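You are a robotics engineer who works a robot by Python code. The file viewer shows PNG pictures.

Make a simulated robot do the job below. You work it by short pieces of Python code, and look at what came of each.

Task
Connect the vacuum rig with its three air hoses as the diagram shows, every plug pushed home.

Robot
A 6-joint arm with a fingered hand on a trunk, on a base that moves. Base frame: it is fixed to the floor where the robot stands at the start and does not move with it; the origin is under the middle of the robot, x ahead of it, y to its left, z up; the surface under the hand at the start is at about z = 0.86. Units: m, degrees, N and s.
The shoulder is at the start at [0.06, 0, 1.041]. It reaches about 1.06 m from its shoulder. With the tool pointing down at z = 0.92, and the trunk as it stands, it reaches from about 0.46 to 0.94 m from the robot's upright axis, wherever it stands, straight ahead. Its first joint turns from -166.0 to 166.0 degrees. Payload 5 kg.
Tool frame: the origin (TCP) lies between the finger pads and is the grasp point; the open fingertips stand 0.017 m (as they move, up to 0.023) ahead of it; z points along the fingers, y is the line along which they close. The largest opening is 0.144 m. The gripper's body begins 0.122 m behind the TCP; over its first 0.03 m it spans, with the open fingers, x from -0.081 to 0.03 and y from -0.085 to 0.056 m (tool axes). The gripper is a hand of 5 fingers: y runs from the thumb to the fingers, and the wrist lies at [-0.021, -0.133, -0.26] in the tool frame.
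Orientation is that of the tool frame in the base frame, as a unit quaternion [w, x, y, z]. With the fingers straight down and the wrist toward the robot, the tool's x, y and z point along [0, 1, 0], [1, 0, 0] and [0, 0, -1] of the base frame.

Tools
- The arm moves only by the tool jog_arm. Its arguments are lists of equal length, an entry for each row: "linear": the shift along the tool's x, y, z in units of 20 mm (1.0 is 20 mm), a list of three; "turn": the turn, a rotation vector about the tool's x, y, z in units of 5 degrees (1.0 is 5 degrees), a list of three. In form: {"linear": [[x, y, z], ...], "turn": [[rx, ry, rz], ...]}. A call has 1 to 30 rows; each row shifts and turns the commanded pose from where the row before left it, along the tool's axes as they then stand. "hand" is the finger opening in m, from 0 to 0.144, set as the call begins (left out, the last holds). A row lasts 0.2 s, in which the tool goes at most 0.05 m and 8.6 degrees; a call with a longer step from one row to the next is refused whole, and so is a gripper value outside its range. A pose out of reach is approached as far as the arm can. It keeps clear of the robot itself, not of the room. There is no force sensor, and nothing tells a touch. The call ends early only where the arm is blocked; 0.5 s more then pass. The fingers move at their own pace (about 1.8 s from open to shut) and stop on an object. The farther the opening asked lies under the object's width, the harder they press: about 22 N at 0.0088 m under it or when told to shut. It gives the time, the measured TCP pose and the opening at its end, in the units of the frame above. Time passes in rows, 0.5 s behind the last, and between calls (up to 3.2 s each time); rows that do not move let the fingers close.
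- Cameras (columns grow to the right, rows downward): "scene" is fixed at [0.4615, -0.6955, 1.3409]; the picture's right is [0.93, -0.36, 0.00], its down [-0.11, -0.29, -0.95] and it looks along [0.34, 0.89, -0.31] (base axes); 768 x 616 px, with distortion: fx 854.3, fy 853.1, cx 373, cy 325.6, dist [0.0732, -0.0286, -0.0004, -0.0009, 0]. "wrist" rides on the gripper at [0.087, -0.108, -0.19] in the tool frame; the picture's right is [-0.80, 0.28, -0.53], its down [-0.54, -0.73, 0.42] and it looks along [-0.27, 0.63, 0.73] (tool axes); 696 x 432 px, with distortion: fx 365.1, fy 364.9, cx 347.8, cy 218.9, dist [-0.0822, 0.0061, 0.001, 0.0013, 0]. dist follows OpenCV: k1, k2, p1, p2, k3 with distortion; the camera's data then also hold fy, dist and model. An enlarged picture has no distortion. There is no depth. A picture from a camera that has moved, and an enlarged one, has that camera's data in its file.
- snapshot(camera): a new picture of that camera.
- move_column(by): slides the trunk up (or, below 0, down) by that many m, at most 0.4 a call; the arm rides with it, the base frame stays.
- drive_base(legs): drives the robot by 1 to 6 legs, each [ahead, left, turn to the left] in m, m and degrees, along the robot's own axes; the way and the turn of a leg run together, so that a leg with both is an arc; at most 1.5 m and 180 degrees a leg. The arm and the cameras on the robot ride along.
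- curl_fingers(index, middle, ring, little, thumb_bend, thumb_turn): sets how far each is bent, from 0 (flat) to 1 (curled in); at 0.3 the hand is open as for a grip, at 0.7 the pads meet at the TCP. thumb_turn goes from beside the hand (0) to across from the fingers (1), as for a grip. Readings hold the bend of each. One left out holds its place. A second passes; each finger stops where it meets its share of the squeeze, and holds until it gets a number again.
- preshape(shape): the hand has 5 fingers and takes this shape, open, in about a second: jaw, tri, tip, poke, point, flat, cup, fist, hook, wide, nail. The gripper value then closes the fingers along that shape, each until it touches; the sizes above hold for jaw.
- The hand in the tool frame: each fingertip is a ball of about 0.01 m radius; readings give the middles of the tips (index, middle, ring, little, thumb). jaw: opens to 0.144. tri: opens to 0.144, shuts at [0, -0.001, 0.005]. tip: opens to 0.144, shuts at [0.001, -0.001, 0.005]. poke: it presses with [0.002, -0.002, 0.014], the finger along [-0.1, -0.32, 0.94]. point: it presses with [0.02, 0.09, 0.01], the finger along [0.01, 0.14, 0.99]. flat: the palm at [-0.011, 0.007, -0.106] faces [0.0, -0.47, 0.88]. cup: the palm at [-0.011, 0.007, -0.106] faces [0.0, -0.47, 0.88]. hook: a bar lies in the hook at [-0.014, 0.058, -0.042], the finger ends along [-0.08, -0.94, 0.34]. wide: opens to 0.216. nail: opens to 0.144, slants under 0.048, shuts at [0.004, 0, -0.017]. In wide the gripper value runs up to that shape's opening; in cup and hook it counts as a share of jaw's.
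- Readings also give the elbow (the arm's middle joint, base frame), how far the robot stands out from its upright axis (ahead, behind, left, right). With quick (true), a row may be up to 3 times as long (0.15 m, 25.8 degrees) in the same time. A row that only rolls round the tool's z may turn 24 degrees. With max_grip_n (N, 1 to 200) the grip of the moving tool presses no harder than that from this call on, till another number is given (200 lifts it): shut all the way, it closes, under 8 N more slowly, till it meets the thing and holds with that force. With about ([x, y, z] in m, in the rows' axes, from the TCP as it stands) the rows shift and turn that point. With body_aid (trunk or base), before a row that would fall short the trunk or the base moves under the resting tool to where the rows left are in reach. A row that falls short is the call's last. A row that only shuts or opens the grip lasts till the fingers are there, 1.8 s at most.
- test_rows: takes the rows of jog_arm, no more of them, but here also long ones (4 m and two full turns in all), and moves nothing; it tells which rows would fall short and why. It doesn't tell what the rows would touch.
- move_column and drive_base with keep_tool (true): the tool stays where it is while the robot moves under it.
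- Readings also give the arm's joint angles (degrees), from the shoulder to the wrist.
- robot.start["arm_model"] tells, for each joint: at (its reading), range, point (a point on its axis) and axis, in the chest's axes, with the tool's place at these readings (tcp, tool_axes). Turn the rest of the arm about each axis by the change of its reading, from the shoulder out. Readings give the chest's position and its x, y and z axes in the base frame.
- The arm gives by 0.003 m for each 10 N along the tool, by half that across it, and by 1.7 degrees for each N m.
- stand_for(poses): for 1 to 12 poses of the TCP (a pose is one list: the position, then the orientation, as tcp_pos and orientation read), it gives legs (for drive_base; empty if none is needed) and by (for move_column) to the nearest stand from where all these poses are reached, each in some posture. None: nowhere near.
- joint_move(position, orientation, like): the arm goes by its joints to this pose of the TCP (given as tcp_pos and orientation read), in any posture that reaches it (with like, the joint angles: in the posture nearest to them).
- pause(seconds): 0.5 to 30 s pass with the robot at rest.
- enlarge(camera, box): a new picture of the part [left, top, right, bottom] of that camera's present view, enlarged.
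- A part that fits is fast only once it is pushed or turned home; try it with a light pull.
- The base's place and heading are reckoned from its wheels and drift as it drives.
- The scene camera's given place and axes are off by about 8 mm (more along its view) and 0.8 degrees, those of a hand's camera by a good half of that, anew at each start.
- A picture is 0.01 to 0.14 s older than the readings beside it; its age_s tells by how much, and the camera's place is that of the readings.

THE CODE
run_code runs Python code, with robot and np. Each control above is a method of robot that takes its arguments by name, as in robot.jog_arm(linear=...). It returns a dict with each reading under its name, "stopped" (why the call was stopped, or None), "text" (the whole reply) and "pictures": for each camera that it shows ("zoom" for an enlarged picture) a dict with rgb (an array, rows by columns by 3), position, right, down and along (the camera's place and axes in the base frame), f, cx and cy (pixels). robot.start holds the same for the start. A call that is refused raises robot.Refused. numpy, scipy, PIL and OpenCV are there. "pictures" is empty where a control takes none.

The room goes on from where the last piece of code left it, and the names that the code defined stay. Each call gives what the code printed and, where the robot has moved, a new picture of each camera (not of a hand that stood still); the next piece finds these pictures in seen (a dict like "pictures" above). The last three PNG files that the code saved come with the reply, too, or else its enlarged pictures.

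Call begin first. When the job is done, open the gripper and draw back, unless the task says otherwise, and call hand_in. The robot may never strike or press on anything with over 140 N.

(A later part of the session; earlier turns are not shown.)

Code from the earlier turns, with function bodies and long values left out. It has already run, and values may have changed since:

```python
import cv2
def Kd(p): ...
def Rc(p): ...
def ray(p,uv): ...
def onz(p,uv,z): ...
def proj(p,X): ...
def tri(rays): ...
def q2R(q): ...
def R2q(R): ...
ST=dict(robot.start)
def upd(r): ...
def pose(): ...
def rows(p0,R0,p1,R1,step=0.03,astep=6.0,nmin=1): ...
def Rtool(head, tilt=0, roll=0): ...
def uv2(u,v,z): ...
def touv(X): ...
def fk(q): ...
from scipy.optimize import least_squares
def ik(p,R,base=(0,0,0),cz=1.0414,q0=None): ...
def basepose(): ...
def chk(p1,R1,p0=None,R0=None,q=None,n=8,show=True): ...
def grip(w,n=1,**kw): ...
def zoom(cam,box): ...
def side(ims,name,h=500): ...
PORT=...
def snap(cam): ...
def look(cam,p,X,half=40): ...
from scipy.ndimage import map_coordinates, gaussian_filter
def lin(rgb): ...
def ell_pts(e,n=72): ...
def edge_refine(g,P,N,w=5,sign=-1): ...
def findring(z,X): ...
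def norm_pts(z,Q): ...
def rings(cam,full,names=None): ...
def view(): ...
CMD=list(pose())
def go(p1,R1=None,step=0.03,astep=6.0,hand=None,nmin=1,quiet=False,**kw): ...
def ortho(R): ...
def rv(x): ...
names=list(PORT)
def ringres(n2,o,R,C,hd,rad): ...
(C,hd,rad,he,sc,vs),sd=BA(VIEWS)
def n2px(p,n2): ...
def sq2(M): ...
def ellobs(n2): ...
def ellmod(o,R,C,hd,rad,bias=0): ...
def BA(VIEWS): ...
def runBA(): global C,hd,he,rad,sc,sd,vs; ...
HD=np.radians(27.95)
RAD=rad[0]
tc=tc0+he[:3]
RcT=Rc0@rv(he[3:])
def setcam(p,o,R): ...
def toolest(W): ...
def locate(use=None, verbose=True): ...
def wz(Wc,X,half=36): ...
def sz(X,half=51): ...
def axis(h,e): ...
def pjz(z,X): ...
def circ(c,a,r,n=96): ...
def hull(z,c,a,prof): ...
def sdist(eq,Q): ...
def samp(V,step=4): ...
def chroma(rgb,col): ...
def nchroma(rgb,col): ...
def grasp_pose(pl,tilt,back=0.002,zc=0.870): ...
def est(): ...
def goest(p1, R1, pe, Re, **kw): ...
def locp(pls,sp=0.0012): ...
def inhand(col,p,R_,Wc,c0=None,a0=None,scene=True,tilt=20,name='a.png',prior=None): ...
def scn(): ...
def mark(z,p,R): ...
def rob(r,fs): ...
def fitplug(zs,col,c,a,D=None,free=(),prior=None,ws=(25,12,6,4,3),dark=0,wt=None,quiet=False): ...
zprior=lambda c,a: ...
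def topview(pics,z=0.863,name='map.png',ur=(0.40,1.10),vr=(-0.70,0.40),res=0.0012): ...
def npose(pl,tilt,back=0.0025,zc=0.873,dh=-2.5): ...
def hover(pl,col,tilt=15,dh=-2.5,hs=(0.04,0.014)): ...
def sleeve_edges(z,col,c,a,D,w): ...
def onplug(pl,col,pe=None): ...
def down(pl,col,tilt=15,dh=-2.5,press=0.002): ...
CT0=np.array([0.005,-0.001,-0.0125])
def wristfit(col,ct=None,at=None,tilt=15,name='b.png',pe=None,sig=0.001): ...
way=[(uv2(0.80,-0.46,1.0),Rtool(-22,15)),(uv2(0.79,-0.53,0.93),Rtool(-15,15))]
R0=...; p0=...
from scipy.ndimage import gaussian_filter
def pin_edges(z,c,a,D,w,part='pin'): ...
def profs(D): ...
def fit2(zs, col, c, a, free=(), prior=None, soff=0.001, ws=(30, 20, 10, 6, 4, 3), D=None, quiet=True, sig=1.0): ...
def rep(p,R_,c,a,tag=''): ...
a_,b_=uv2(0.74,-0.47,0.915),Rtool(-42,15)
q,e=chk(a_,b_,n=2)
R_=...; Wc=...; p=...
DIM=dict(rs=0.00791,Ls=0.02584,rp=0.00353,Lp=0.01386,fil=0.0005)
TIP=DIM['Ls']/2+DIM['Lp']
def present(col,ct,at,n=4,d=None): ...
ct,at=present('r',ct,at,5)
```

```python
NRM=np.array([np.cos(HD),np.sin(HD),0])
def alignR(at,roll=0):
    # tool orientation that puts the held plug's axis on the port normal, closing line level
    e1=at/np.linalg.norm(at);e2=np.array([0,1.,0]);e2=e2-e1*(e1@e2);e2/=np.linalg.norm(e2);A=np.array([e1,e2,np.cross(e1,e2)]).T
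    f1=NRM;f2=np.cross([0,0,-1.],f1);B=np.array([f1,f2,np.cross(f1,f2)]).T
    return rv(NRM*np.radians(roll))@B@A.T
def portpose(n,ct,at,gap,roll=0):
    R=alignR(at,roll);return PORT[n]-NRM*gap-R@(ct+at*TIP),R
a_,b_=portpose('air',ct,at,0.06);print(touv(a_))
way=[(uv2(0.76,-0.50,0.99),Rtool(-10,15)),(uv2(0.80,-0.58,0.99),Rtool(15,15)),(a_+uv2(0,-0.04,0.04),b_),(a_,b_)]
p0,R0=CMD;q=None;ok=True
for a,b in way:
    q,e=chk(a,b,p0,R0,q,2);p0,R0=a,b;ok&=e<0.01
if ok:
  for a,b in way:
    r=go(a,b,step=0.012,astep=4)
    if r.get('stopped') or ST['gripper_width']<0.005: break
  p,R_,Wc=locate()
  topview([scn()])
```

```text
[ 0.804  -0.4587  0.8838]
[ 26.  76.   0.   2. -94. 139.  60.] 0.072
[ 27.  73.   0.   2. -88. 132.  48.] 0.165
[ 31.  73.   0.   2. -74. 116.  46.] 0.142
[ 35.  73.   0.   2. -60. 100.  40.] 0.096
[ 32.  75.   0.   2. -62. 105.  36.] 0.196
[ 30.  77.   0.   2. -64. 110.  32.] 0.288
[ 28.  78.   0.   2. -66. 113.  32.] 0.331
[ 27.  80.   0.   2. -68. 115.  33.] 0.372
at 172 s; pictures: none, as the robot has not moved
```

```python
print(ST['joint angles'],ST['chest position'],touv(CMD[0]),touv(pose()[0]))
def test(way):
    p0,R0=CMD;L=[];T=[]
    for a,b in way:
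        l,t=rows(p0,R0,a,b,0.05,12);L+=l;T+=t;p0,R0=a,b
    r=robot.test_rows(linear=L,turn=T);print(len(L),r['text']);return r
way=[(uv2(0.73,-0.47,0.97),Rtool(-15,15)),(uv2(0.79,-0.57,0.99),Rtool(15,15)),(a_+uv2(0,-0.04,0.04),b_),(a_,b_)]
test(way)
p0,R0=CMD;q=np.array([25,62,0,35,-80,125,95.])
for a,b in way:
    q,e=chk(a,b,p0,R0,q,2);p0,R0=a,b
```

```text
[25.3, 75.3, 0.0, 9.3, -92.9, 141.6, 75.5] [0.1027, 0.0293, 1.0384] [ 0.756 -0.486  0.923] [ 0.7536 -0.4821  0.9197]
10 every row is in reach
fingertips at the last pose, as now bent (base frame): [[0.927, -0.035, 0.898], [0.891, -0.033, 0.959], [0.866, -0.04, 0.963], [0.85, -0.045, 0.966], [0.913, -0.008, 0.9]]
[ 25.  52.   0.  49. -73. 109.  95.] 0.0
[ 26.  39.   0.  66. -68.  92.  95.] 0.0
[ 30.  41.   0.  61. -63.  79.  83.] 0.0
[ 34.  46.   0.  52. -53.  69.  66.] 0.0
[ 32.  43.   0.  61. -53.  62.  71.] 0.0
[ 30.  42.   0.  68. -54.  57.  75.] 0.0
[ 28.  41.   0.  72. -56.  55.  80.] 0.0
[ 27.  41.   0.  76. -57.  53.  85.] 0.0
at 172 s; pictures: scene, wrist
```

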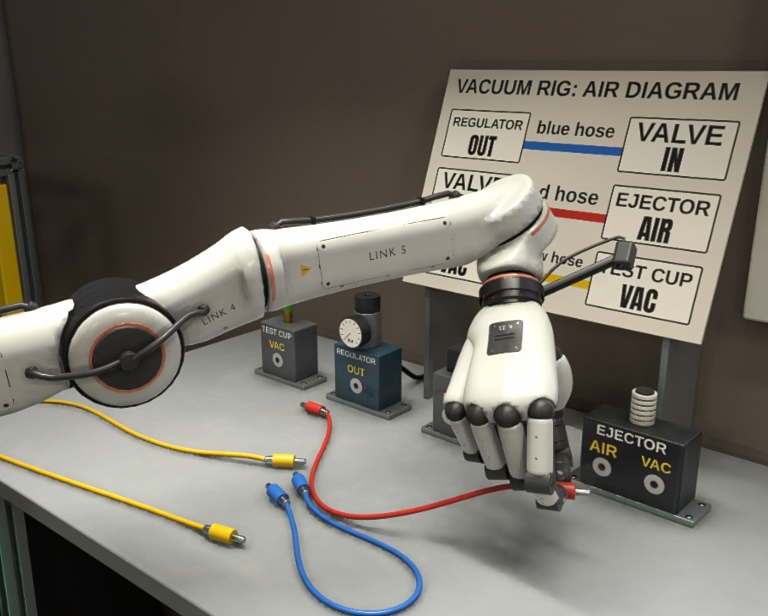

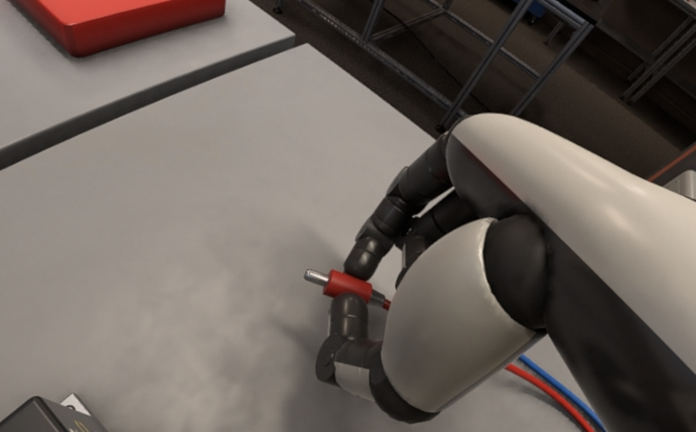

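```python
r=go(uv2(0.735,-0.47,0.935),Rtool(-36,15),step=0.006,astep=2)
print(r['text'])
```

```text
go: uvz [ 0.7332 -0.464   0.9326] err mm [-1.8  6.  -2.4] deg [-0.3  -0.51 -0.06] w 0.0091 cz 1.0391
t: 173.1
tcp_pos: [0.8652, -0.0655, 0.9326]
orientation: [0.039, 0.942, -0.307, 0.129]
gripper_width: 0.0091
shape: nail
bend: [0.74, 1.0, 1.0, 1.0, 0.52, 1.0]
fingertips: [[0.0049, 0.0132, -0.0164], [-0.0122, -0.0029, -0.0833], [-0.0358, -0.0062, -0.0933], [-0.0523, -0.0082, -0.1002], [0.0033, -0.0184, -0.017]]
joint angles: [24.7, 52.6, 0.0, 48.8, -74.4, 113.9, 99.4]
elbow: [0.4583, 0.0728, 1.2218]
joints allow a turn about the tool's z of: [20.0, -110.0]
trunk travel left (down, up): [-0.45, 0.14]
robot x, y, heading: [0.1024, 0.0279, 27.8]
stands out: [0.78, 0.319, 0.319, 0.473]
chest position: [0.1038, 0.0289, 1.0391]
chest axes: [[0.8859, 0.4639, -0.0015], [-0.4639, 0.8859, 0.0006], [0.0016, 0.0002, 1.0]]
at 173 s; pictures: scene, wrist
```

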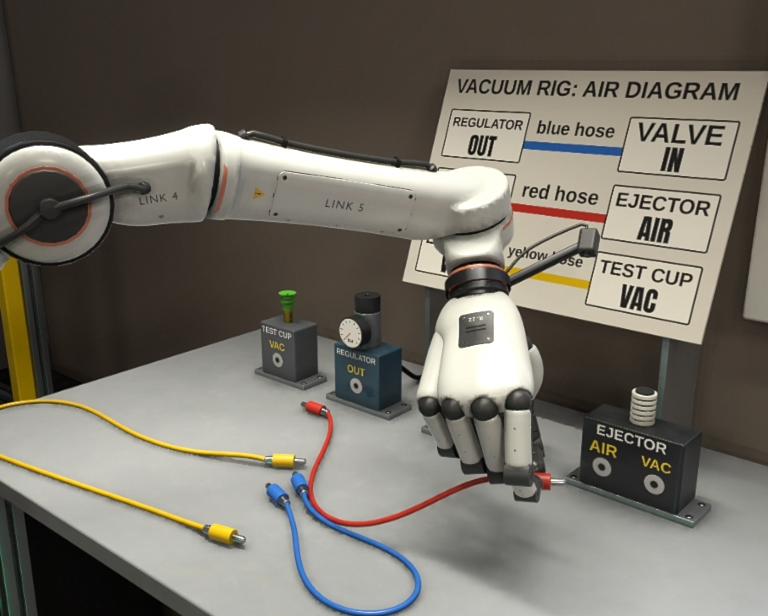

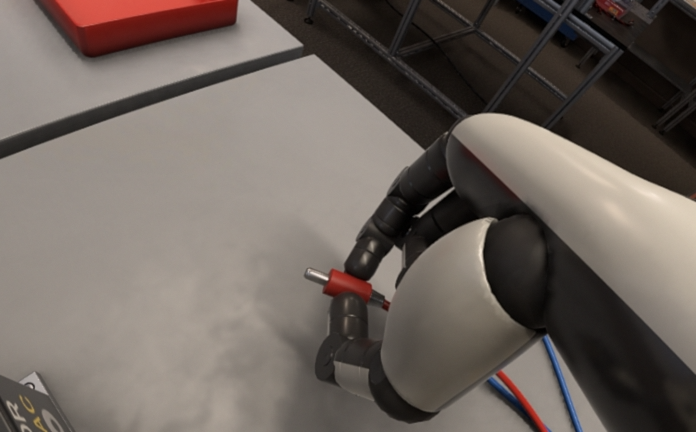

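```python
CMD[:]=list(pose())
way=[(uv2(0.74,-0.48,0.99),Rtool(-15,15)),(uv2(0.79,-0.57,0.99),Rtool(15,15)),(a_+uv2(0,-0.04,0.04),b_),(a_,b_)]
for a,b in way:
    r=go(a,b,step=0.012,astep=4)
    if r.get('stopped') or ST['gripper_width']<0.005: break
upd(robot.pause(seconds=0.5))
p,R_,Wc=locate()
def track(col,p,R_,Wc,ct,at,name='b.png',sd=0.0004,sa=1.0):
    # wrist-only update of the held plug; depth and out-of-plane angle lean on the former estimate
    c0=p+R_@ct;a0=R_@at;r=c0-Wc['position'];r/=np.linalg.norm(r)
    pri=lambda c,a:np.array([(c-c0)@r/sd,(a-a0)@r/np.radians(sa)])
    c,a,E,ims=fit2([wz(Wc,c0+a0*0.006)],col,c0,a0,prior=pri,ws=(15,10,6,4,3),sig=3.0)
    if name: side(ims,name,434)
    return rep(p,R_,c,a,'track')
ct,at=track('r',p,R_,Wc,ct,at)
def tiperr(n,p,R_,ct,at):
    e=p+R_@(ct+at*TIP)-PORT[n];a=R_@at;l=np.cross([0,0,1.],NRM)
    print('tip rel port: along %.1f left %.2f up %.2f mm; yaw %.1f pitch %.1f'%(e@NRM*1000,e@l*1000,e[2]*1000,np.degrees(np.arcsin(a@l)),np.degrees(np.arcsin(a[2]))))
    return e
tiperr('air',p,R_,ct,at)
topview([scn()])
```

```text
go: uvz [ 0.7372 -0.4811  0.9887] err mm [-2.8 -1.1 -1.3] deg [-0.08  0.11  0.14] w 0.0092 cz 1.0391
go: uvz [ 0.7898 -0.5715  0.9894] err mm [-0.2 -1.5 -0.6] deg [-0.17  0.23  0.04] w 0.0087 cz 1.0391
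go: uvz [ 0.8014 -0.4984  0.9241] err mm [-2.6  0.4  0.3] deg [0.29 0.06 0.14] w 0.0087 cz 1.0391
go: uvz [ 0.804  -0.4598  0.8839] err mm [-0.1 -1.   0.1] deg [ 0.15 -0.01  0.12] w 0.0087 cz 1.0391
locate ['air', 'vac'] uvz [ 0.8028 -0.4589  0.8842] corr [-0.9  0.5 -0.2] [ 0.06  0.03 -0.1 ] res 1.3 vs cmd [-1.3 -0.2  0.4]
track in tool [  5.5   -2.55 -11.68] pitch 12.6 yaw -4.4 tip [31.62 -4.63 -5.82]
tip rel port: along -61.1 left -0.45 up 0.54 mm; yaw -0.8 pitch 0.4
at 183 s; pictures: scene, wrist, b.png, map.png
```

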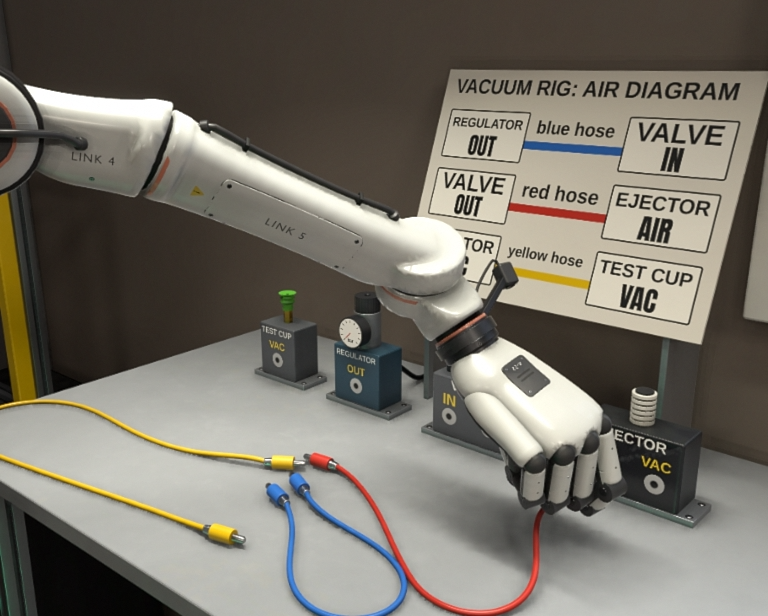

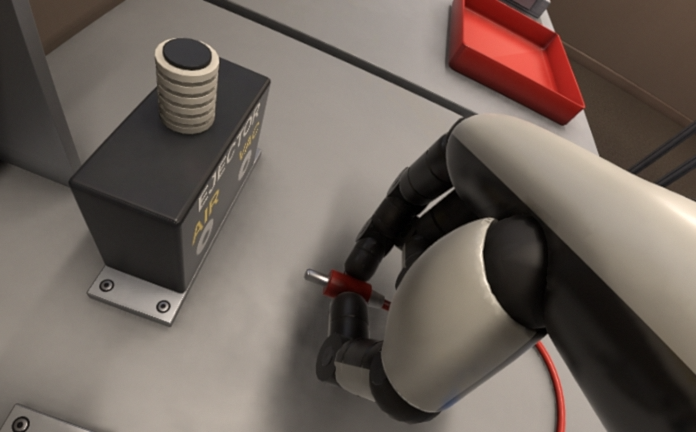

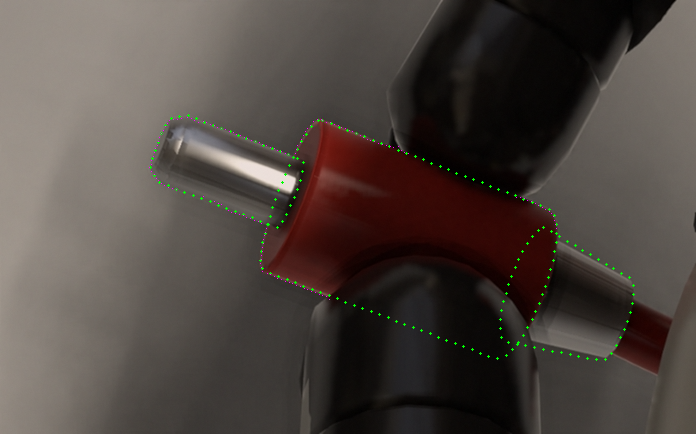

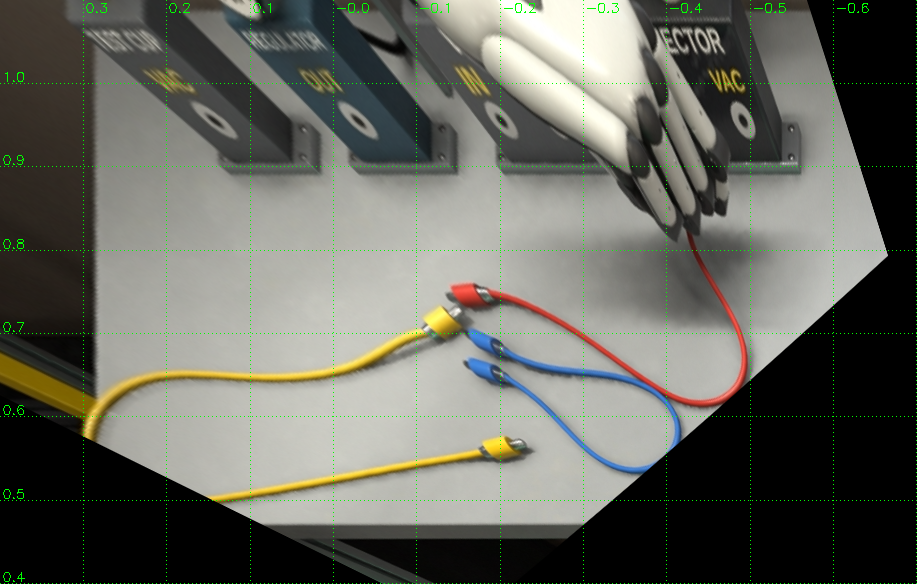

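```python
def findscrew(z,X,Dm=0.0085,tol=1.2):
    g=gaussian_filter(lin(z['rgb']),1.0);c0=pjz(z,X)[0];d=(X-z['position'])@z['along'];D=Dm*z['f']/d;best=None
    for th in range(12,110,6):
        cs,h=cv2.findContours((g<th).astype(np.uint8),cv2.RETR_LIST,cv2.CHAIN_APPROX_NONE)
        for c in cs:
            if len(c)<40: continue
            ch=cv2.convexHull(c)
            if len(ch)<8: continue
            e=cv2.fitEllipse(ch)
            if not(0.75*D<max(e[1])<1.3*D) or min(e[1])<0.35*max(e[1]) or np.linalg.norm(np.array(e[0])-c0)>tol*D: continue
            P,N=ell_pts(e,48);Q,st=edge_refine(g,P,N,4,sign=1);e2=cv2.fitEllipse(Q.astype(np.float32))
            P,N=ell_pts(e2,48);Q,st=edge_refine(g,P,N,3,sign=1);res=np.abs(((Q-P)*N).sum(1)).mean()
            if res<0.7 and (best is None or res<best[0]): best=(res,np.array(e2[0]),e2)
    return best
A=[]
for uv in [(106,286),(163,306),(20,423)]:
    X=onz(Wc,uv,0.867);z=wz(Wc,X);b=findscrew(z,X);im=z['rgb'].copy()
    if b:
        cv2.ellipse(im,b[2],(0,255,0));print(b[0],b[2],max(b[2][1])/z['f']*((X-z['position'])@z['along']),touv(onz(z,b[1],0.867)))
    A.append(im)
    # triangulate against stored views
side(A,'a.png',400)
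LOC=(p,R_,Wc)
```

```text
0.05502990571841624 ((365.3204650878906, 211.40524291992188), (50.83809280395508, 67.18494415283203), 74.71979522705078) 0.007084850024463203 [ 0.9364 -0.4203  0.867 ]
0.14936971261905774 ((359.0705261230469, 220.4635467529297), (72.63571166992188, 88.86412048339844), 67.9825439453125) 0.009134509500036827 [ 0.9021 -0.42    0.867 ]
0.06249999999999978 ((133.58279418945312, 377.8239440917969), (61.01567840576172, 95.12126159667969), 55.34901428222656) 0.008729576425288649 [ 0.9365 -0.3436  0.867 ]
at 183 s; pictures: a.png
```

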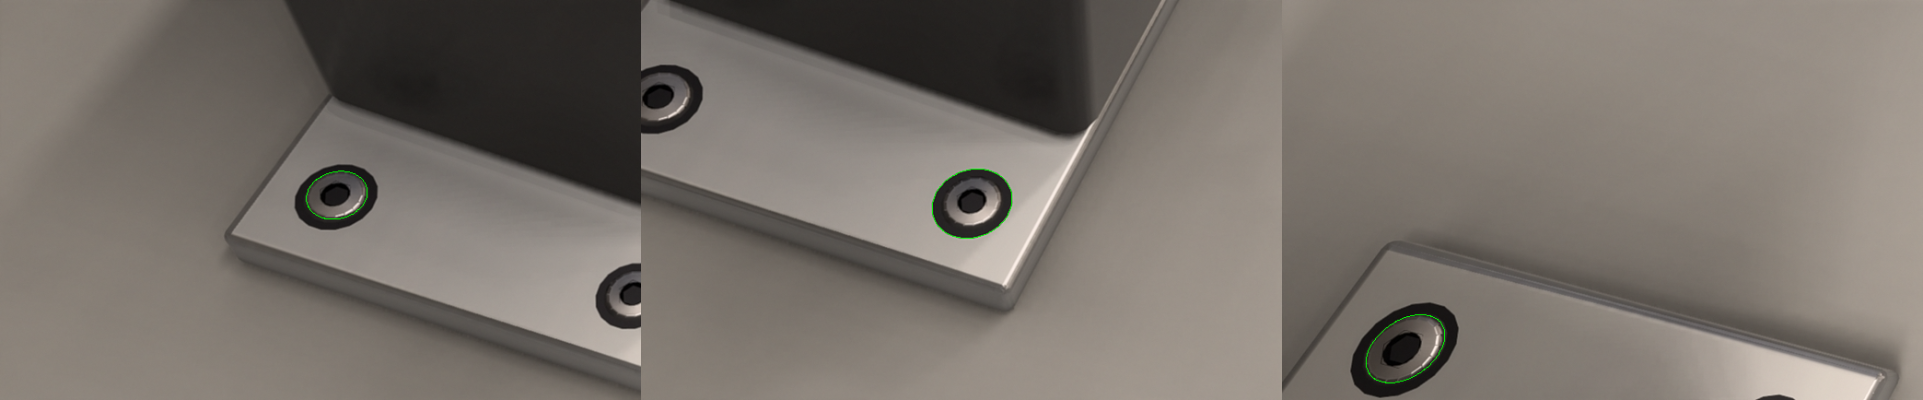

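```python
def findscrew(z,X,Dm=0.009,tol=1.0):
    g=gaussian_filter(lin(z['rgb']),1.0);c0=pjz(z,X)[0];d=(X-z['position'])@z['along']
    P0=pjz(z,circ(X,np.array([0,0,1.]),Dm/2,48));e0=cv2.fitEllipse(P0.astype(np.float32));D=max(e0[1]);best=None
    for th in range(12,130,6):
        cs,h=cv2.findContours((g<th).astype(np.uint8),cv2.RETR_LIST,cv2.CHAIN_APPROX_NONE)
        for c in cs:
            if len(c)<30: continue
            ch=cv2.convexHull(c)
            if len(ch)<8: continue
            e=cv2.fitEllipse(ch)
            if not(0.9*D<max(e[1])<1.12*D) or abs(min(e[1])/min(e0[1])-1)>0.2 or np.linalg.norm(np.array(e[0])-c0)>tol*D: continue
            P,N=ell_pts(e,48);Q,st=edge_refine(g,P,N,4,sign=1);e2=cv2.fitEllipse(Q.astype(np.float32))
            P,N=ell_pts(e2,48);Q,st=edge_refine(g,P,N,3,sign=1);res=np.abs(((Q-P)*N).sum(1)).mean()
            if res<0.7 and np.median(st)>3 and (best is None or res<best[0]): best=(res,np.array(e2[0]),e2)
    return best
rl=[]
for uv in [(106,286),(163,306)]:
    X=onz(Wc,uv,0.867);z=wz(Wc,X);b=findscrew(z,X);rl.append(z);rl.append(b[1])
rr=[]
for u in (0.9364,0.902):
    X=uv2(u,-0.553,0.867);z=sz(X);b=findscrew(z,X);print(b);rr.append(z);rr.append(b[1] if b else None)
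for zz in (0.866,0.867,0.868,0.869):
    print(zz,[touv(onz(rl[i],rl[i+1],zz))[:2] for i in (0,2)],[touv(onz(rr[i],rr[i+1],zz))[:2] for i in (0,2) if rr[i+1] is not None])
print(touv((PORT['air']+PORT['vac'])/2))
```

```text
Traceback (most recent call last):
  File "code51", line 19, in <module>
    X=onz(Wc,uv,0.867);z=wz(Wc,X);b=findscrew(z,X);rl.append(z);rl.append(b[1])
                                                                          ~^^^
TypeError: 'NoneType' object is not subscriptable
at 183 s; pictures: 407_zoom.png, 408_zoom.png
```

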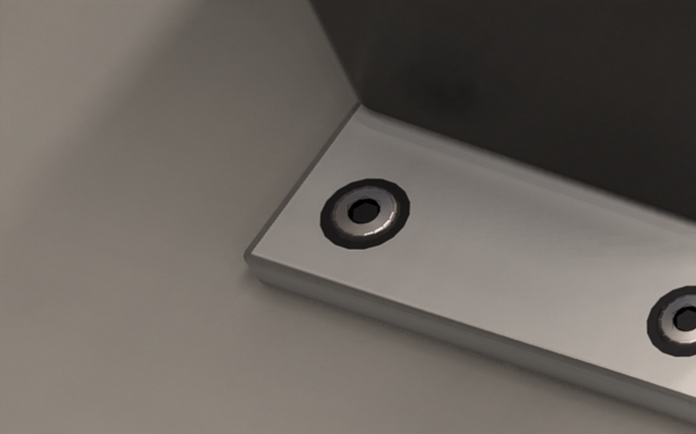

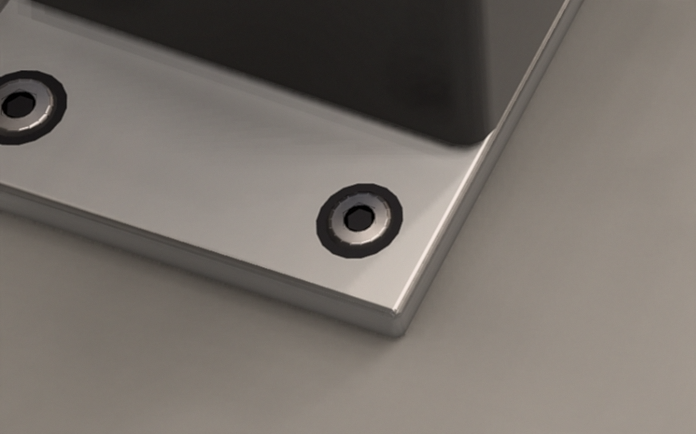

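```python
findscrew.__defaults__=(0.0083,1.0)
rl=[]
for uv in [(106,286),(163,306)]:
    X=onz(Wc,uv,0.867);z=wz(Wc,X);b=findscrew(z,X);rl.append(z);rl.append(b[1])
    e0=cv2.fitEllipse(pjz(z,circ(X,np.array([0,0,1.]),0.0083/2,48)).astype(np.float32));print(b[2],e0)
rr=[]
for u in (0.9364,0.902):
    X=uv2(u,-0.553,0.867);z=sz(X);b=findscrew(z,X);print(b);rr.append(z);rr.append(b[1] if b else None)
for zz in (0.866,0.867,0.868,0.869):
    print(zz,[touv(onz(rl[i],rl[i+1],zz))[:2] for i in (0,2)],[touv(onz(rr[i],rr[i+1],zz))[:2] for i in (0,2) if rr[i+1] is not None])
print(touv((PORT['air']+PORT['vac'])/2))
side([rr[0]['rgb']],'a.png',500)
```

```text
((364.5523681640625, 213.50442504882812), (67.8773193359375, 92.22814178466797), 71.2205581665039) ((361.142822265625, 216.77940368652344), (71.44340515136719, 96.66800689697266), 70.96924591064453)
((359.0721740722656, 220.46946716308594), (72.64134979248047, 88.88168334960938), 67.92074584960938) ((357.9703369140625, 217.4288787841797), (76.09416198730469, 93.04002380371094), 67.99279022216797)
(np.float64(0.29871327832413275), array([388.6425, 302.9553]), ((388.6424560546875, 302.9552917480469), (20.435741424560547, 46.67332077026367), 101.36962890625))
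(np.float64(0.19956260889638608), array([388.15  , 304.7281]), ((388.1500244140625, 304.7281494140625), (21.84988021850586, 47.63633728027344), 101.3565444946289))
0.866 [array([ 0.9367, -0.4204]), array([ 0.9023, -0.4203])] [array([ 0.9406, -0.5516]), array([ 0.9064, -0.5517])]
0.867 [array([ 0.9363, -0.4201]), array([ 0.9021, -0.42  ])] [array([ 0.9388, -0.5522]), array([ 0.9047, -0.5523])]
0.868 [array([ 0.936 , -0.4198]), array([ 0.9018, -0.4197])] [array([ 0.937 , -0.5528]), array([ 0.903 , -0.5529])]
0.869 [array([ 0.9356, -0.4196]), array([ 0.9016, -0.4194])] [array([ 0.9352, -0.5534]), array([ 0.9012, -0.5535])]
[ 0.8936 -0.4866  0.8966]
at 183 s; pictures: a.png
```

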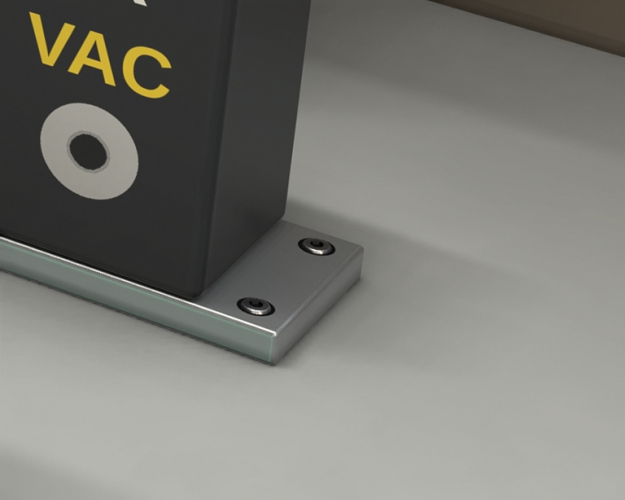

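```python
findscrew.__defaults__=(0.008,1.0)
LEFT=np.cross([0,0,1.],NRM);UP=np.array([0,0,1.])
MARK={}
for nm,cc,hw in [('ej',(PORT['air']+PORT['vac'])/2,0.067),('va',(PORT['vin']+PORT['vout'])/2,0.067)]:
    for sn,sg in(('L',1),('R',-1)):
        for fn,du in(('f',0.008),('b',0.042)):
            MARK[nm+sn+fn]=cc+LEFT*hw*sg+NRM*du-UP*0.0278
def locate(marks=(),use=None,verbose=True):
    W=snap('wrist');p0,R0=toolest(W);Wc=setcam(W,p0+R0@tc,R0@RcT);E={};M={}
    def vis(X):
        Y=Rc(Wc).T@(X-Wc['position'])
        if Y[2]<0.05 or abs(Y[0]/Y[2])>1.1 or abs(Y[1]/Y[2])>0.7: return False
        u,v=proj(Wc,X)[0];return 10<u<686 and 10<v<422
    for n in (names if use is None else use):
        X=PORT[n];d=X-Wc['position']
        if not vis(X) or d@NRM/np.linalg.norm(d)<0.1: continue
        z=wz(Wc,X);b=findring(z,X)
        if b: E[n]=ellobs(norm_pts(z,b[1]))
    for n in marks:
        X=MARK[n]
        if not vis(X): continue
        z=wz(Wc,X);b=findscrew(z,X)
        if b: M[n]=norm_pts(z,b[1])
    def f(d):
        p=p0+d[:3];R=rv(d[3:])@R0;o=p+R@tc;Rw=R@RcT;r=[(ellmod(o,Rw,PORT[n],HD,RAD,rad[1])-e)*2000/np.array([.4,.4,.2,.2,.2]) for n,e in E.items()]
        for n,m in M.items():
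            Y=Rw.T@(MARK[n]-o);r.append((Y[:2]/Y[2]-m)*2000/0.6)
        return np.concatenate([rob(x,2.5) for x in r]+[d[:3]/0.0008,d[3:]/np.radians(0.1)])
    def f0(d):
        r=f(d);return r
    s=least_squares(f,np.zeros(6),x_scale=1e-3);d=s.x
    for k in range(2):
        s2=least_squares(f,np.r_[d[:3]+np.random.randn(3)*0.0005,d[3:]],x_scale=1e-3)
        if s2.cost<s.cost: s=s2;d=s.x
    p=p0+d[:3];R=rv(d[3:])@R0
    if verbose: print('locate',list(E),list(M),'uvz',touv(p),'corr',(touv(d[:3])*1000).round(1),np.degrees(d[3:]).round(2),'res',np.abs(s.fun).max().round(1),'vs cmd',(touv(p-CMD[0])*1000).round(1))
    return p,R,setcam(W,p+R@tc,R@RcT)
MK=['ejLf','ejLb','vaRf','vaRb']
p,R_,Wc=locate(MK);tiperr('air',p,R_,ct,at)
def aim(n,col,gap,p,R_,ct,at,MK,step=0.008,turn=True,name='b.png'):
    if turn: a_,b_=portpose(n,ct,at,gap)
    else: b_=R_;a_=PORT[n]-NRM*gap-R_@(ct+at*TIP)
    goest(a_,b_,p,R_,step=step,quiet=True);upd(robot.pause(seconds=0.5))
    p,R_,Wc=locate(MK);ct,at=track(col,p,R_,Wc,ct,at,name=name);tiperr(n,p,R_,ct,at)
    return p,R_,Wc,ct,at
p,R_,Wc,ct,at=aim('air','r',0.025,p,R_,ct,at,MK)
p,R_,Wc,ct,at=aim('air','r',0.008,p,R_,ct,at,MK,step=0.005,turn=False)
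```

```text
locate ['air', 'vac'] ['ejLf', 'ejLb'] uvz [ 0.8028 -0.459   0.8841] corr [-0.9  0.4 -0.3] [ 0.01  0.03 -0.09] res 1.2 vs cmd [-1.3 -0.3  0.3]
tip rel port: along -61.1 left -0.55 up 0.42 mm; yaw -0.7 pitch 0.4
locate [] ['ejLf', 'ejLb'] uvz [ 0.8382 -0.4598  0.8825] corr [-0.1 -0.8  0. ] [-0.    0.   -0.01] res 1.0 vs cmd [-0.7 -0.8 -1.4]
track in tool [  5.41  -2.7  -11.68] pitch 12.6 yaw -4.3 tip [31.54 -4.71 -5.85]
tip rel port: along -25.8 left -0.55 up -1.29 mm; yaw 0.1 pitch 0.2
locate [] ['ejLf', 'ejLb'] uvz [ 0.8564 -0.4591  0.885 ] corr [-1.3 -0.3  0.5] [0.   0.   0.02] res 1.2 vs cmd [0.5 0.2 1.2]
track in tool [  5.47  -2.71 -11.67] pitch 12.5 yaw -4.3 tip [31.61 -4.71 -5.89]
tip rel port: along -7.4 left 0.16 up 1.12 mm; yaw 0.1 pitch 0.1
at 187 s; pictures: scene, wrist, b.png
```

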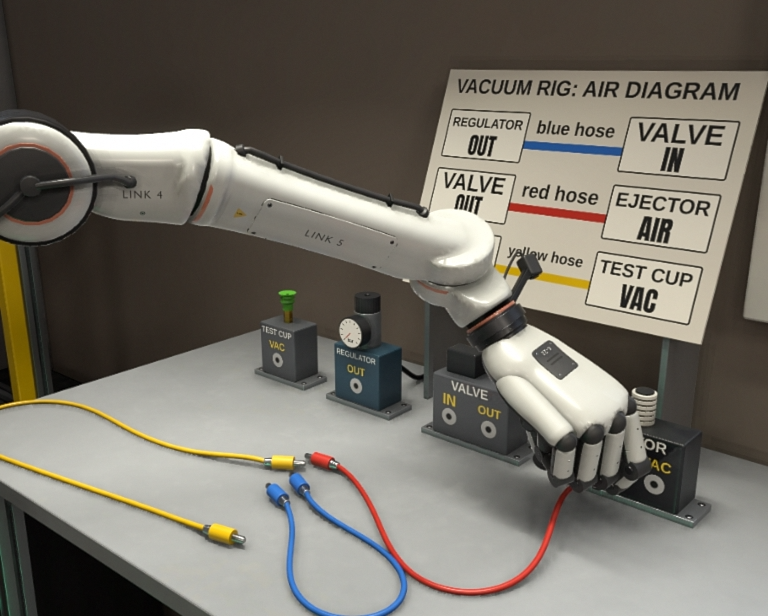

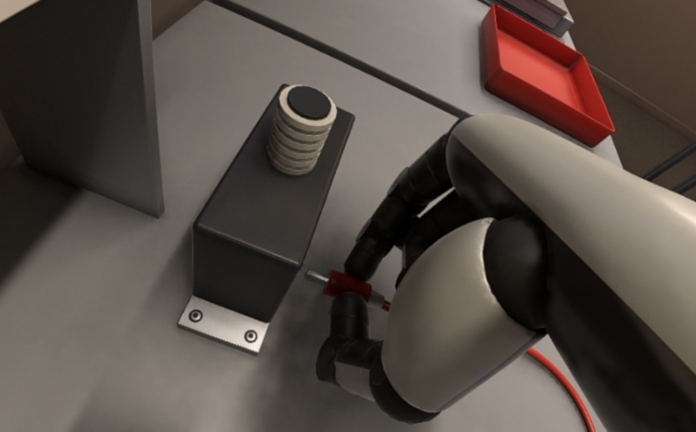

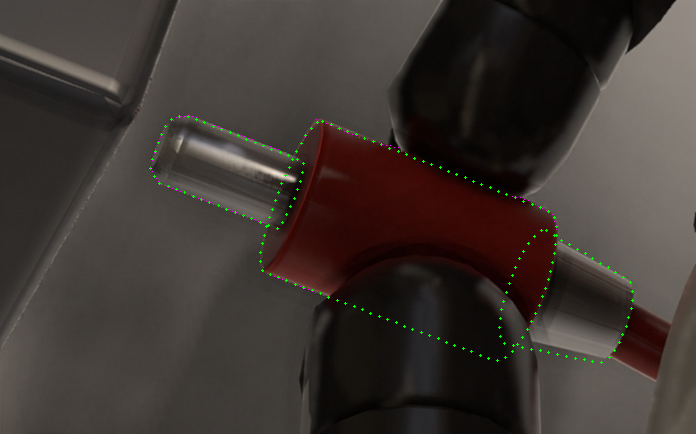

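```python
def nudge(n,col,along=0,left=0,up=0,name='b.png',step=0.003,trk=True):
    global p,R_,Wc,ct,at
    go(CMD[0]+(NRM*along+LEFT*left+UP*up)/1000,step=step,quiet=True);upd(robot.pause(seconds=0.5))
    p,R_,Wc=locate(MK)
    if trk: ct,at=track(col,p,R_,Wc,ct,at,name=name)
    return tiperr(n,p,R_,ct,at)
e=nudge('air','r',2,0,0)
e=nudge('air','r',2,0,-0.7)
e=nudge('air','r',1.5,0,0)
```

```text
locate [] ['ejLf', 'ejLb'] uvz [ 0.8583 -0.4583  0.8848] corr [-1.1 -0.7  0.2] [-0.  0.  0.] res 1.4 vs cmd [0.4 0.9 0.9]
track in tool [  4.23  -2.99 -12.14] pitch 11.9 yaw -3.3 tip [30.46 -4.51 -6.6 ]
tip rel port: along -6.8 left 0.79 up 1.33 mm; yaw -0.9 pitch 0.6
locate [] ['ejLf', 'ejLb'] uvz [ 0.8594 -0.4584  0.8841] corr [-0.4 -0.6  0.5] [ 0.   -0.    0.01] res 0.9 vs cmd [-0.5  0.8  0.9]
track in tool [  4.02  -3.03 -12.29] pitch 11.9 yaw -3.2 tip [30.25 -4.55 -6.76]
tip rel port: along -6.0 left 0.75 up 0.74 mm; yaw -0.9 pitch 0.6
locate [] ['ejLf', 'ejLb'] uvz [ 0.8612 -0.4584  0.8836] corr [-0.4 -0.2  0.6] [ 0.01 -0.    0.01] res 0.7 vs cmd [-0.3  0.8  0.4]
track in tool [  4.23  -3.01 -12.27] pitch 11.9 yaw -3.3 tip [30.46 -4.55 -6.75]
tip rel port: along -4.0 left 0.73 up 0.29 mm; yaw -0.9 pitch 0.7
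at 190 s; pictures: scene, wrist, b.png
```

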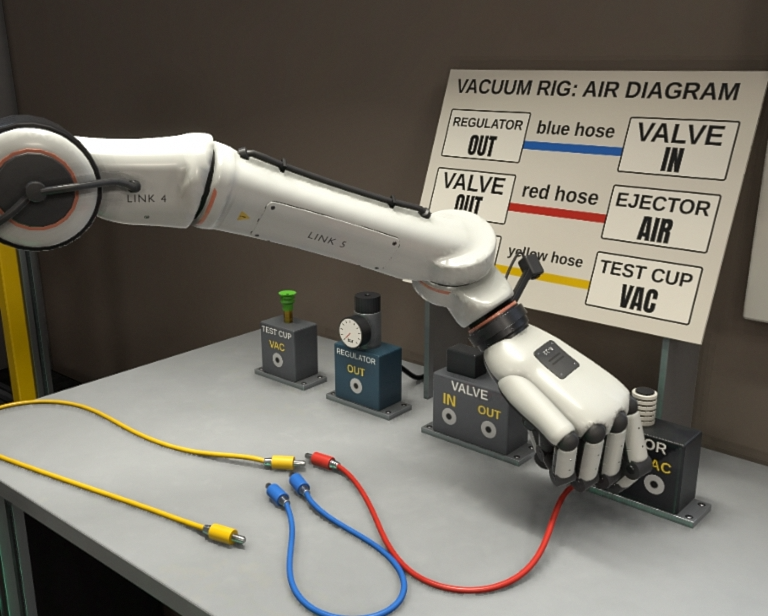

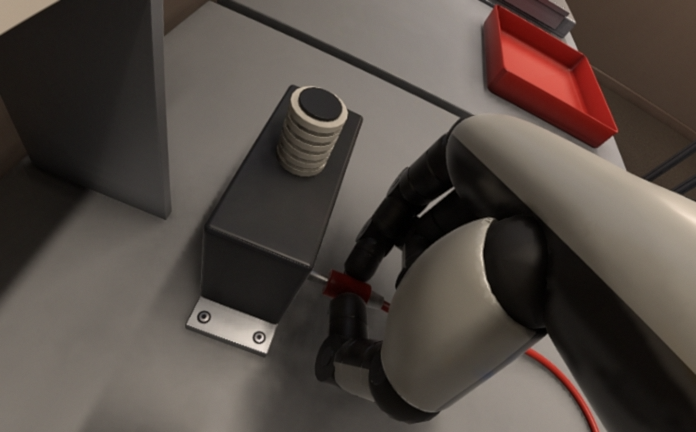

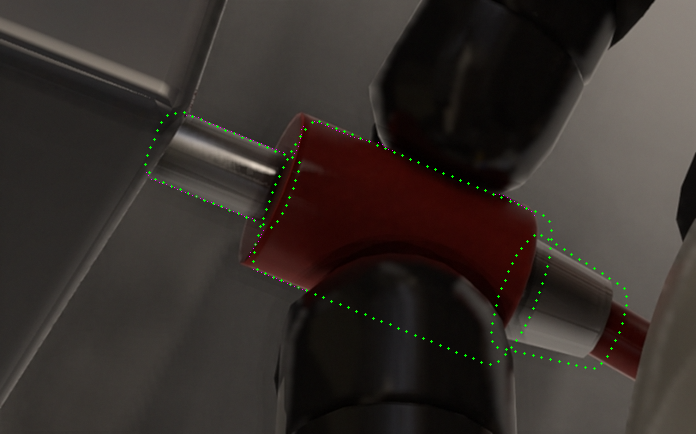

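```python
def mkat(pitch,yaw):
    p_,y_=np.radians([pitch,yaw]);return np.array([np.cos(y_)*np.cos(p_),np.sin(y_),np.cos(y_)*np.sin(p_)])
ct=np.array([5.47,-2.71,-11.67])/1000;at=mkat(12.5,-4.3)
BOX=[290,245,406,317]
def handzoom(p,R_,ct,at):
    z=setcam(zoom('wrist',BOX),p+R_@tc,R_@RcT);im=np.clip(255*(z['rgb']/255.)**0.6,0,255).astype(np.uint8)
    for k,pr in profs(DIM).items():
        P,_=samp(hull(z,p+R_@ct,R_@at,pr)[0],12)
        for q in P: cv2.circle(im,(int(round(q[0])),int(round(q[1]))),1,(0,255,0),-1)
    return im
tiperr('air',p,R_,ct,at)
A=[handzoom(p,R_,ct,at)]
e=nudge('air','r',1.5,-0.5,0,trk=False)
e=nudge('air','r',3,0,0,trk=False);A.append(handzoom(p,R_,ct,at))
e=nudge('air','r',3,0,0,trk=False);A.append(handzoom(p,R_,ct,at))
side(A,'a.png',400)
```

```text
tip rel port: along -2.7 left 0.80 up -0.30 mm; yaw 0.1 pitch 0.1
locate [] ['ejLf', 'ejLb'] uvz [ 0.8629 -0.459   0.8842] corr [-0.8 -0.6  0.3] [0.   0.   0.01] res 1.2 vs cmd [-0.   0.8  1.1]
tip rel port: along -0.9 left 0.25 up 0.31 mm; yaw 0.1 pitch 0.1
locate [] ['ejLf', 'ejLb'] uvz [ 0.8658 -0.459   0.8832] corr [-0.8  0.3  0.5] [0.01 0.   0.02] res 1.1 vs cmd [-0.2  0.7  0.1]
tip rel port: along 1.9 left 0.18 up -0.67 mm; yaw 0.1 pitch 0.0
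locate [] ['ejLf', 'ejLb'] uvz [ 0.8683 -0.4592  0.8831] corr [-0.9 -0.8  0.1] [-0.01  0.01  0.02] res 1.4 vs cmd [-0.6  0.6  0. ]
tip rel port: along 4.5 left 0.05 up -0.71 mm; yaw 0.0 pitch 0.2
at 194 s; pictures: scene, wrist, a.png
```

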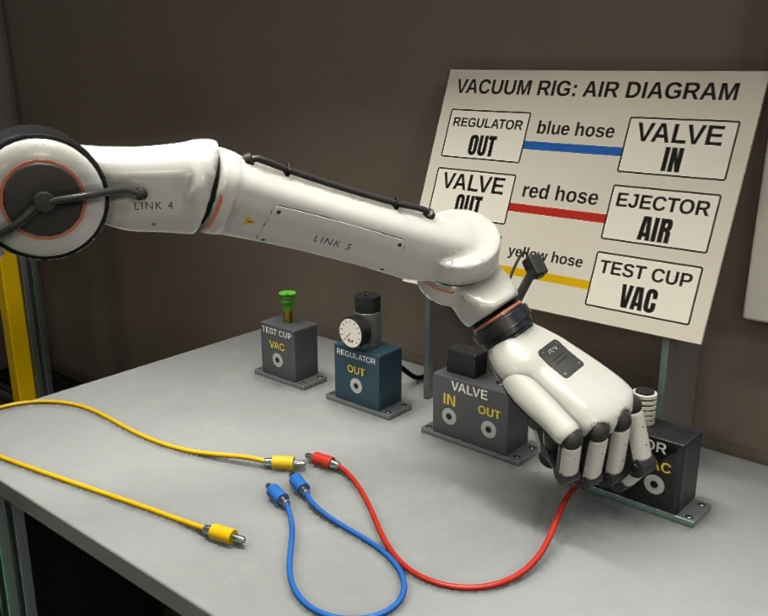

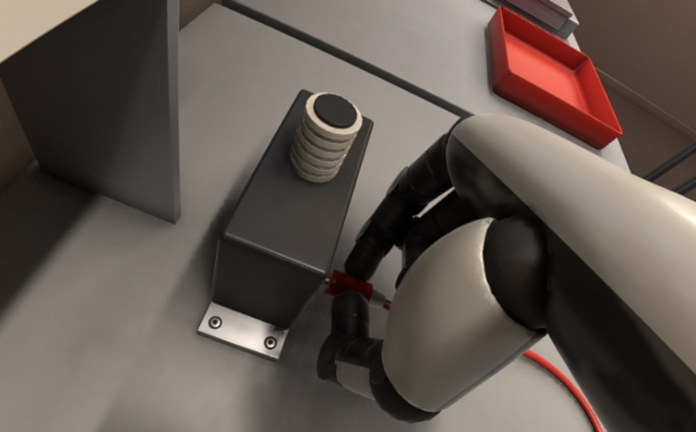

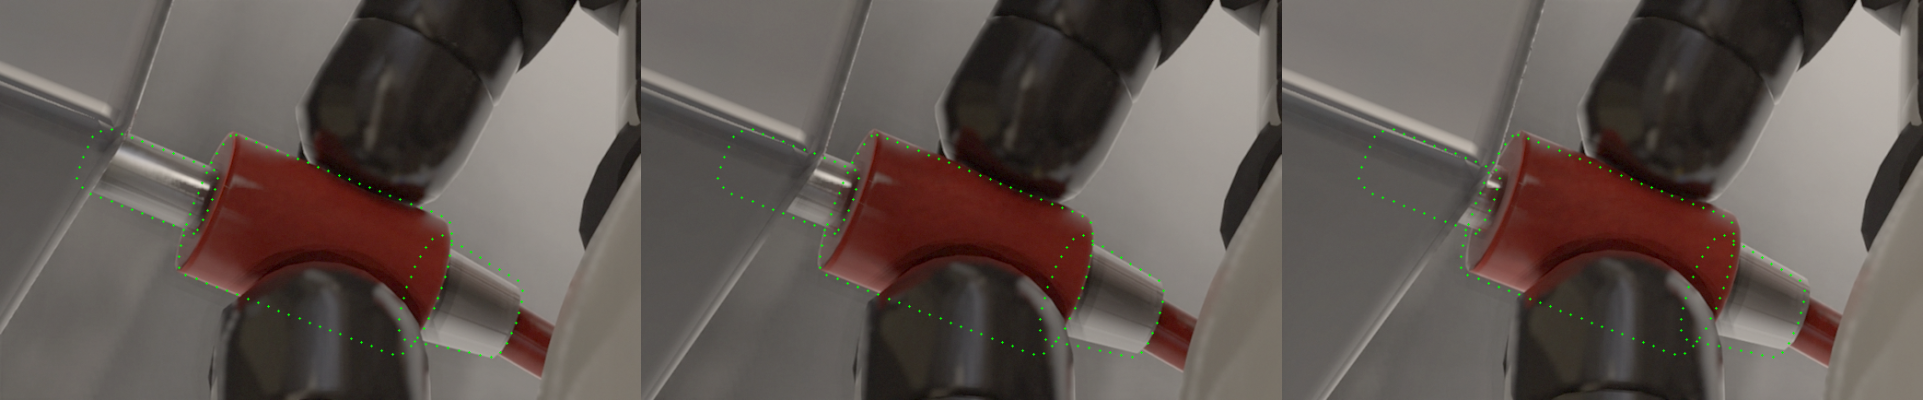

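```python
grip(0.0,n=3,max_grip_n=200)
A=[]
for i in range(3):
    e=nudge('air','r',3,0,0.3 if i==0 else 0,trk=False);A.append(handzoom(p,R_,ct,at));print(ST['gripper_width'],ST['fingertips'][0],ST['fingertips'][4])
side(A,'a.png',400)
side([sz(PORT['air'])['rgb']],'b.png',500)
```

```text
grip 0.0074 [0.74, 1.0, 1.0, 1.0, 0.53, 1.0] [[0.0092, 0.0127, -0.0165], [-0.0122, -0.0029, -0.0833], [-0.0358, -0.0062, -0.0933], [-0.0523, -0.0082, -0.1002], [0.0039, -0.0155, -0.0178]]
locate [] ['ejLf', 'ejLb'] uvz [ 0.8697 -0.46    0.8831] corr [-1.   0.2  0.5] [0.   0.01 0.03] res 1.3 vs cmd [-2.2 -0.2 -0.3]
tip rel port: along 5.9 left -0.89 up -0.74 mm; yaw -0.2 pitch 0.1
0.0062 [0.0097, 0.0129, -0.0158] [0.0041, -0.0159, -0.017]
locate [] ['ejLf', 'ejLb'] uvz [ 0.873  -0.4585  0.8847] corr [-1.  -0.9  0.3] [-0.    0.    0.02] res 1.6 vs cmd [-1.9  1.3  1.2]
tip rel port: along 9.2 left 0.69 up 0.81 mm; yaw 0.0 pitch 0.1
0.0068 [0.0058, 0.0122, -0.0162] [0.003, -0.0159, -0.0182]
locate [] ['ejLf', 'ejLb'] uvz [ 0.8743 -0.4589  0.8842] corr [-0.2 -0.4  0.8] [0.01 0.   0.02] res 1.0 vs cmd [-3.6  0.9  0.8]
tip rel port: along 10.5 left 0.33 up 0.33 mm; yaw 0.0 pitch 0.1
0.0069 [0.0058, 0.0122, -0.0162] [0.003, -0.0159, -0.0182]
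at 198 s; pictures: scene, wrist, a.png, b.png
```

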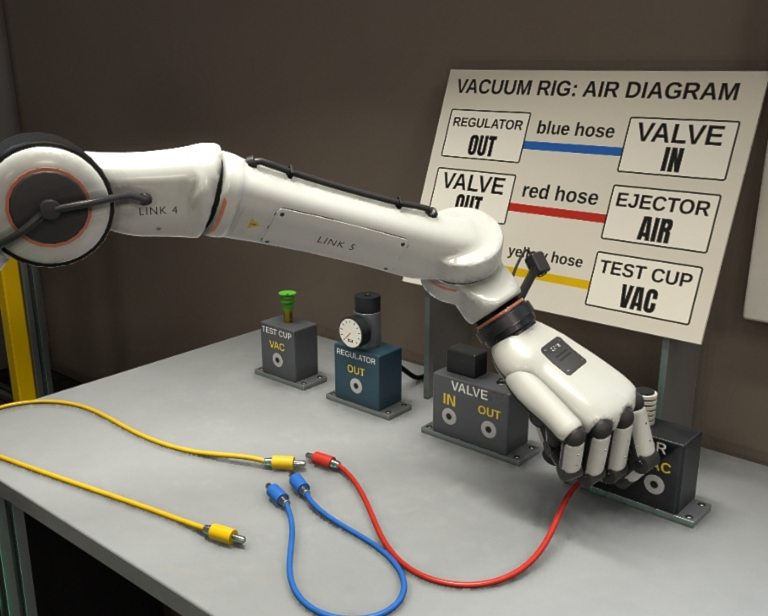

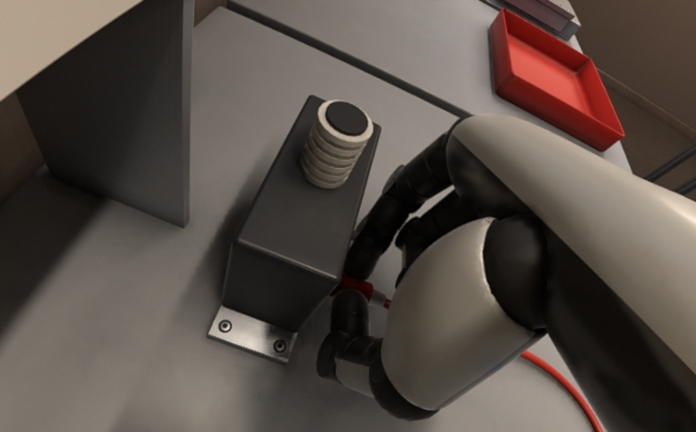

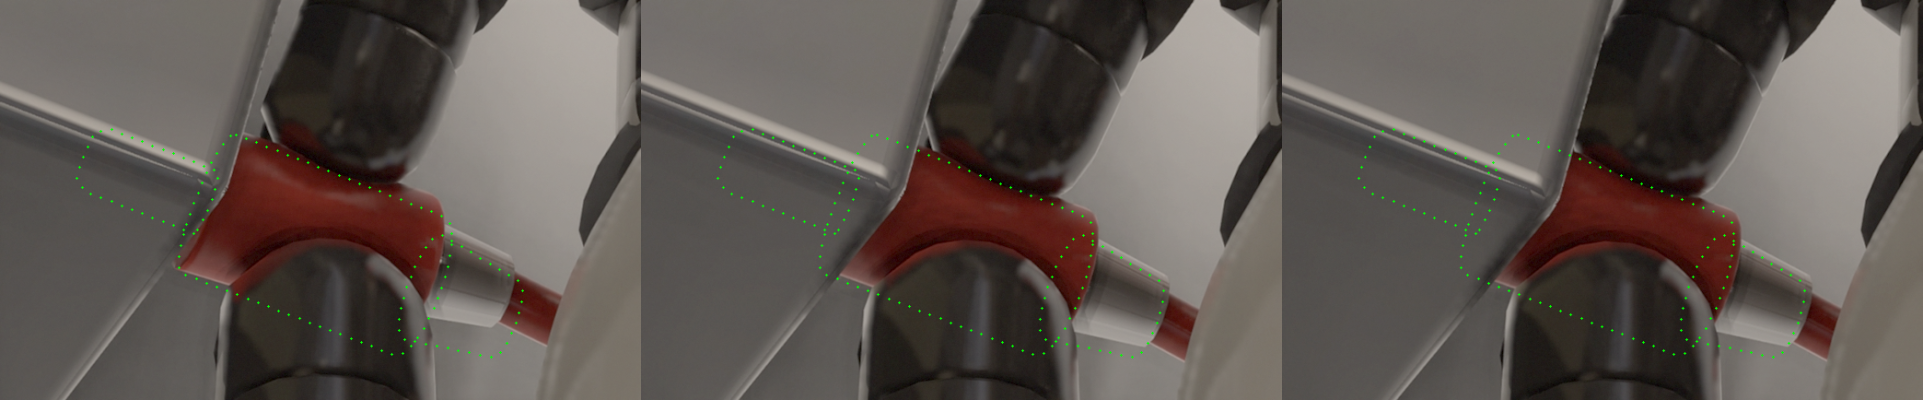

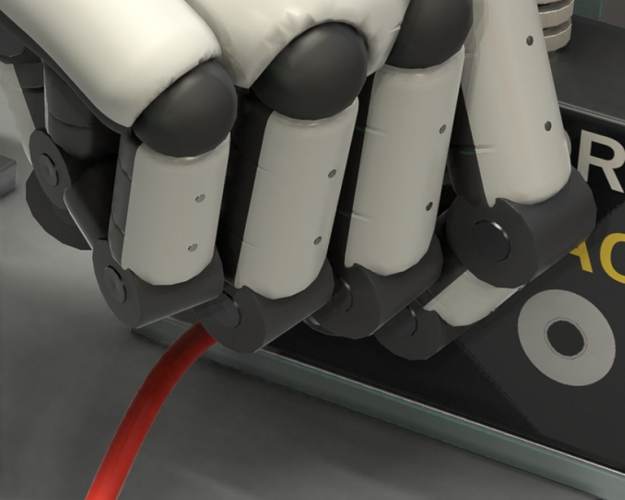

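```python
A=[]
for i in range(3):
    e=nudge('air','r',2,0,0,trk=False);A.append(handzoom(p,R_,ct,at));print(ST['gripper_width'],ST['fingertips'][0],ST['fingertips'][4])
side(A,'a.png',400)
side([sz(PORT['air'])['rgb'],wz(Wc,p+R_@[0,0.03,-0.03],70)['rgb']],'b.png',500)
```

```text
locate [] ['ejLf', 'ejLb'] uvz [ 0.8783 -0.4581  0.8845] corr [-0.4 -0.1  0.7] [0.01 0.   0.01] res 0.8 vs cmd [-1.6  1.7  1.1]
tip rel port: along 14.5 left 1.21 up 0.68 mm; yaw 0.2 pitch 0.2
0.0074 [0.0054, 0.0115, -0.0161] [0.0045, -0.0155, -0.0178]
locate [] ['ejLf', 'ejLb'] uvz [ 0.879  -0.4585  0.8845] corr [-0.5 -0.1  0.4] [ 0. -0.  0.] res 0.5 vs cmd [-3.   1.3  1.1]
tip rel port: along 15.1 left 0.84 up 0.69 mm; yaw 0.2 pitch 0.2
0.0074 [0.0054, 0.0115, -0.0161] [0.0045, -0.0155, -0.0178]
locate [] ['ejLf', 'ejLb'] uvz [ 0.8793 -0.4588  0.8844] corr [-0.6 -0.1  0.4] [ 0. -0. -0.] res 0.6 vs cmd [-4.6  0.9  1. ]
tip rel port: along 15.4 left 0.48 up 0.66 mm; yaw 0.2 pitch 0.3
0.0075 [0.0054, 0.0115, -0.0161] [0.0028, -0.0163, -0.0182]
at 201 s; pictures: scene, wrist, a.png, b.png
```

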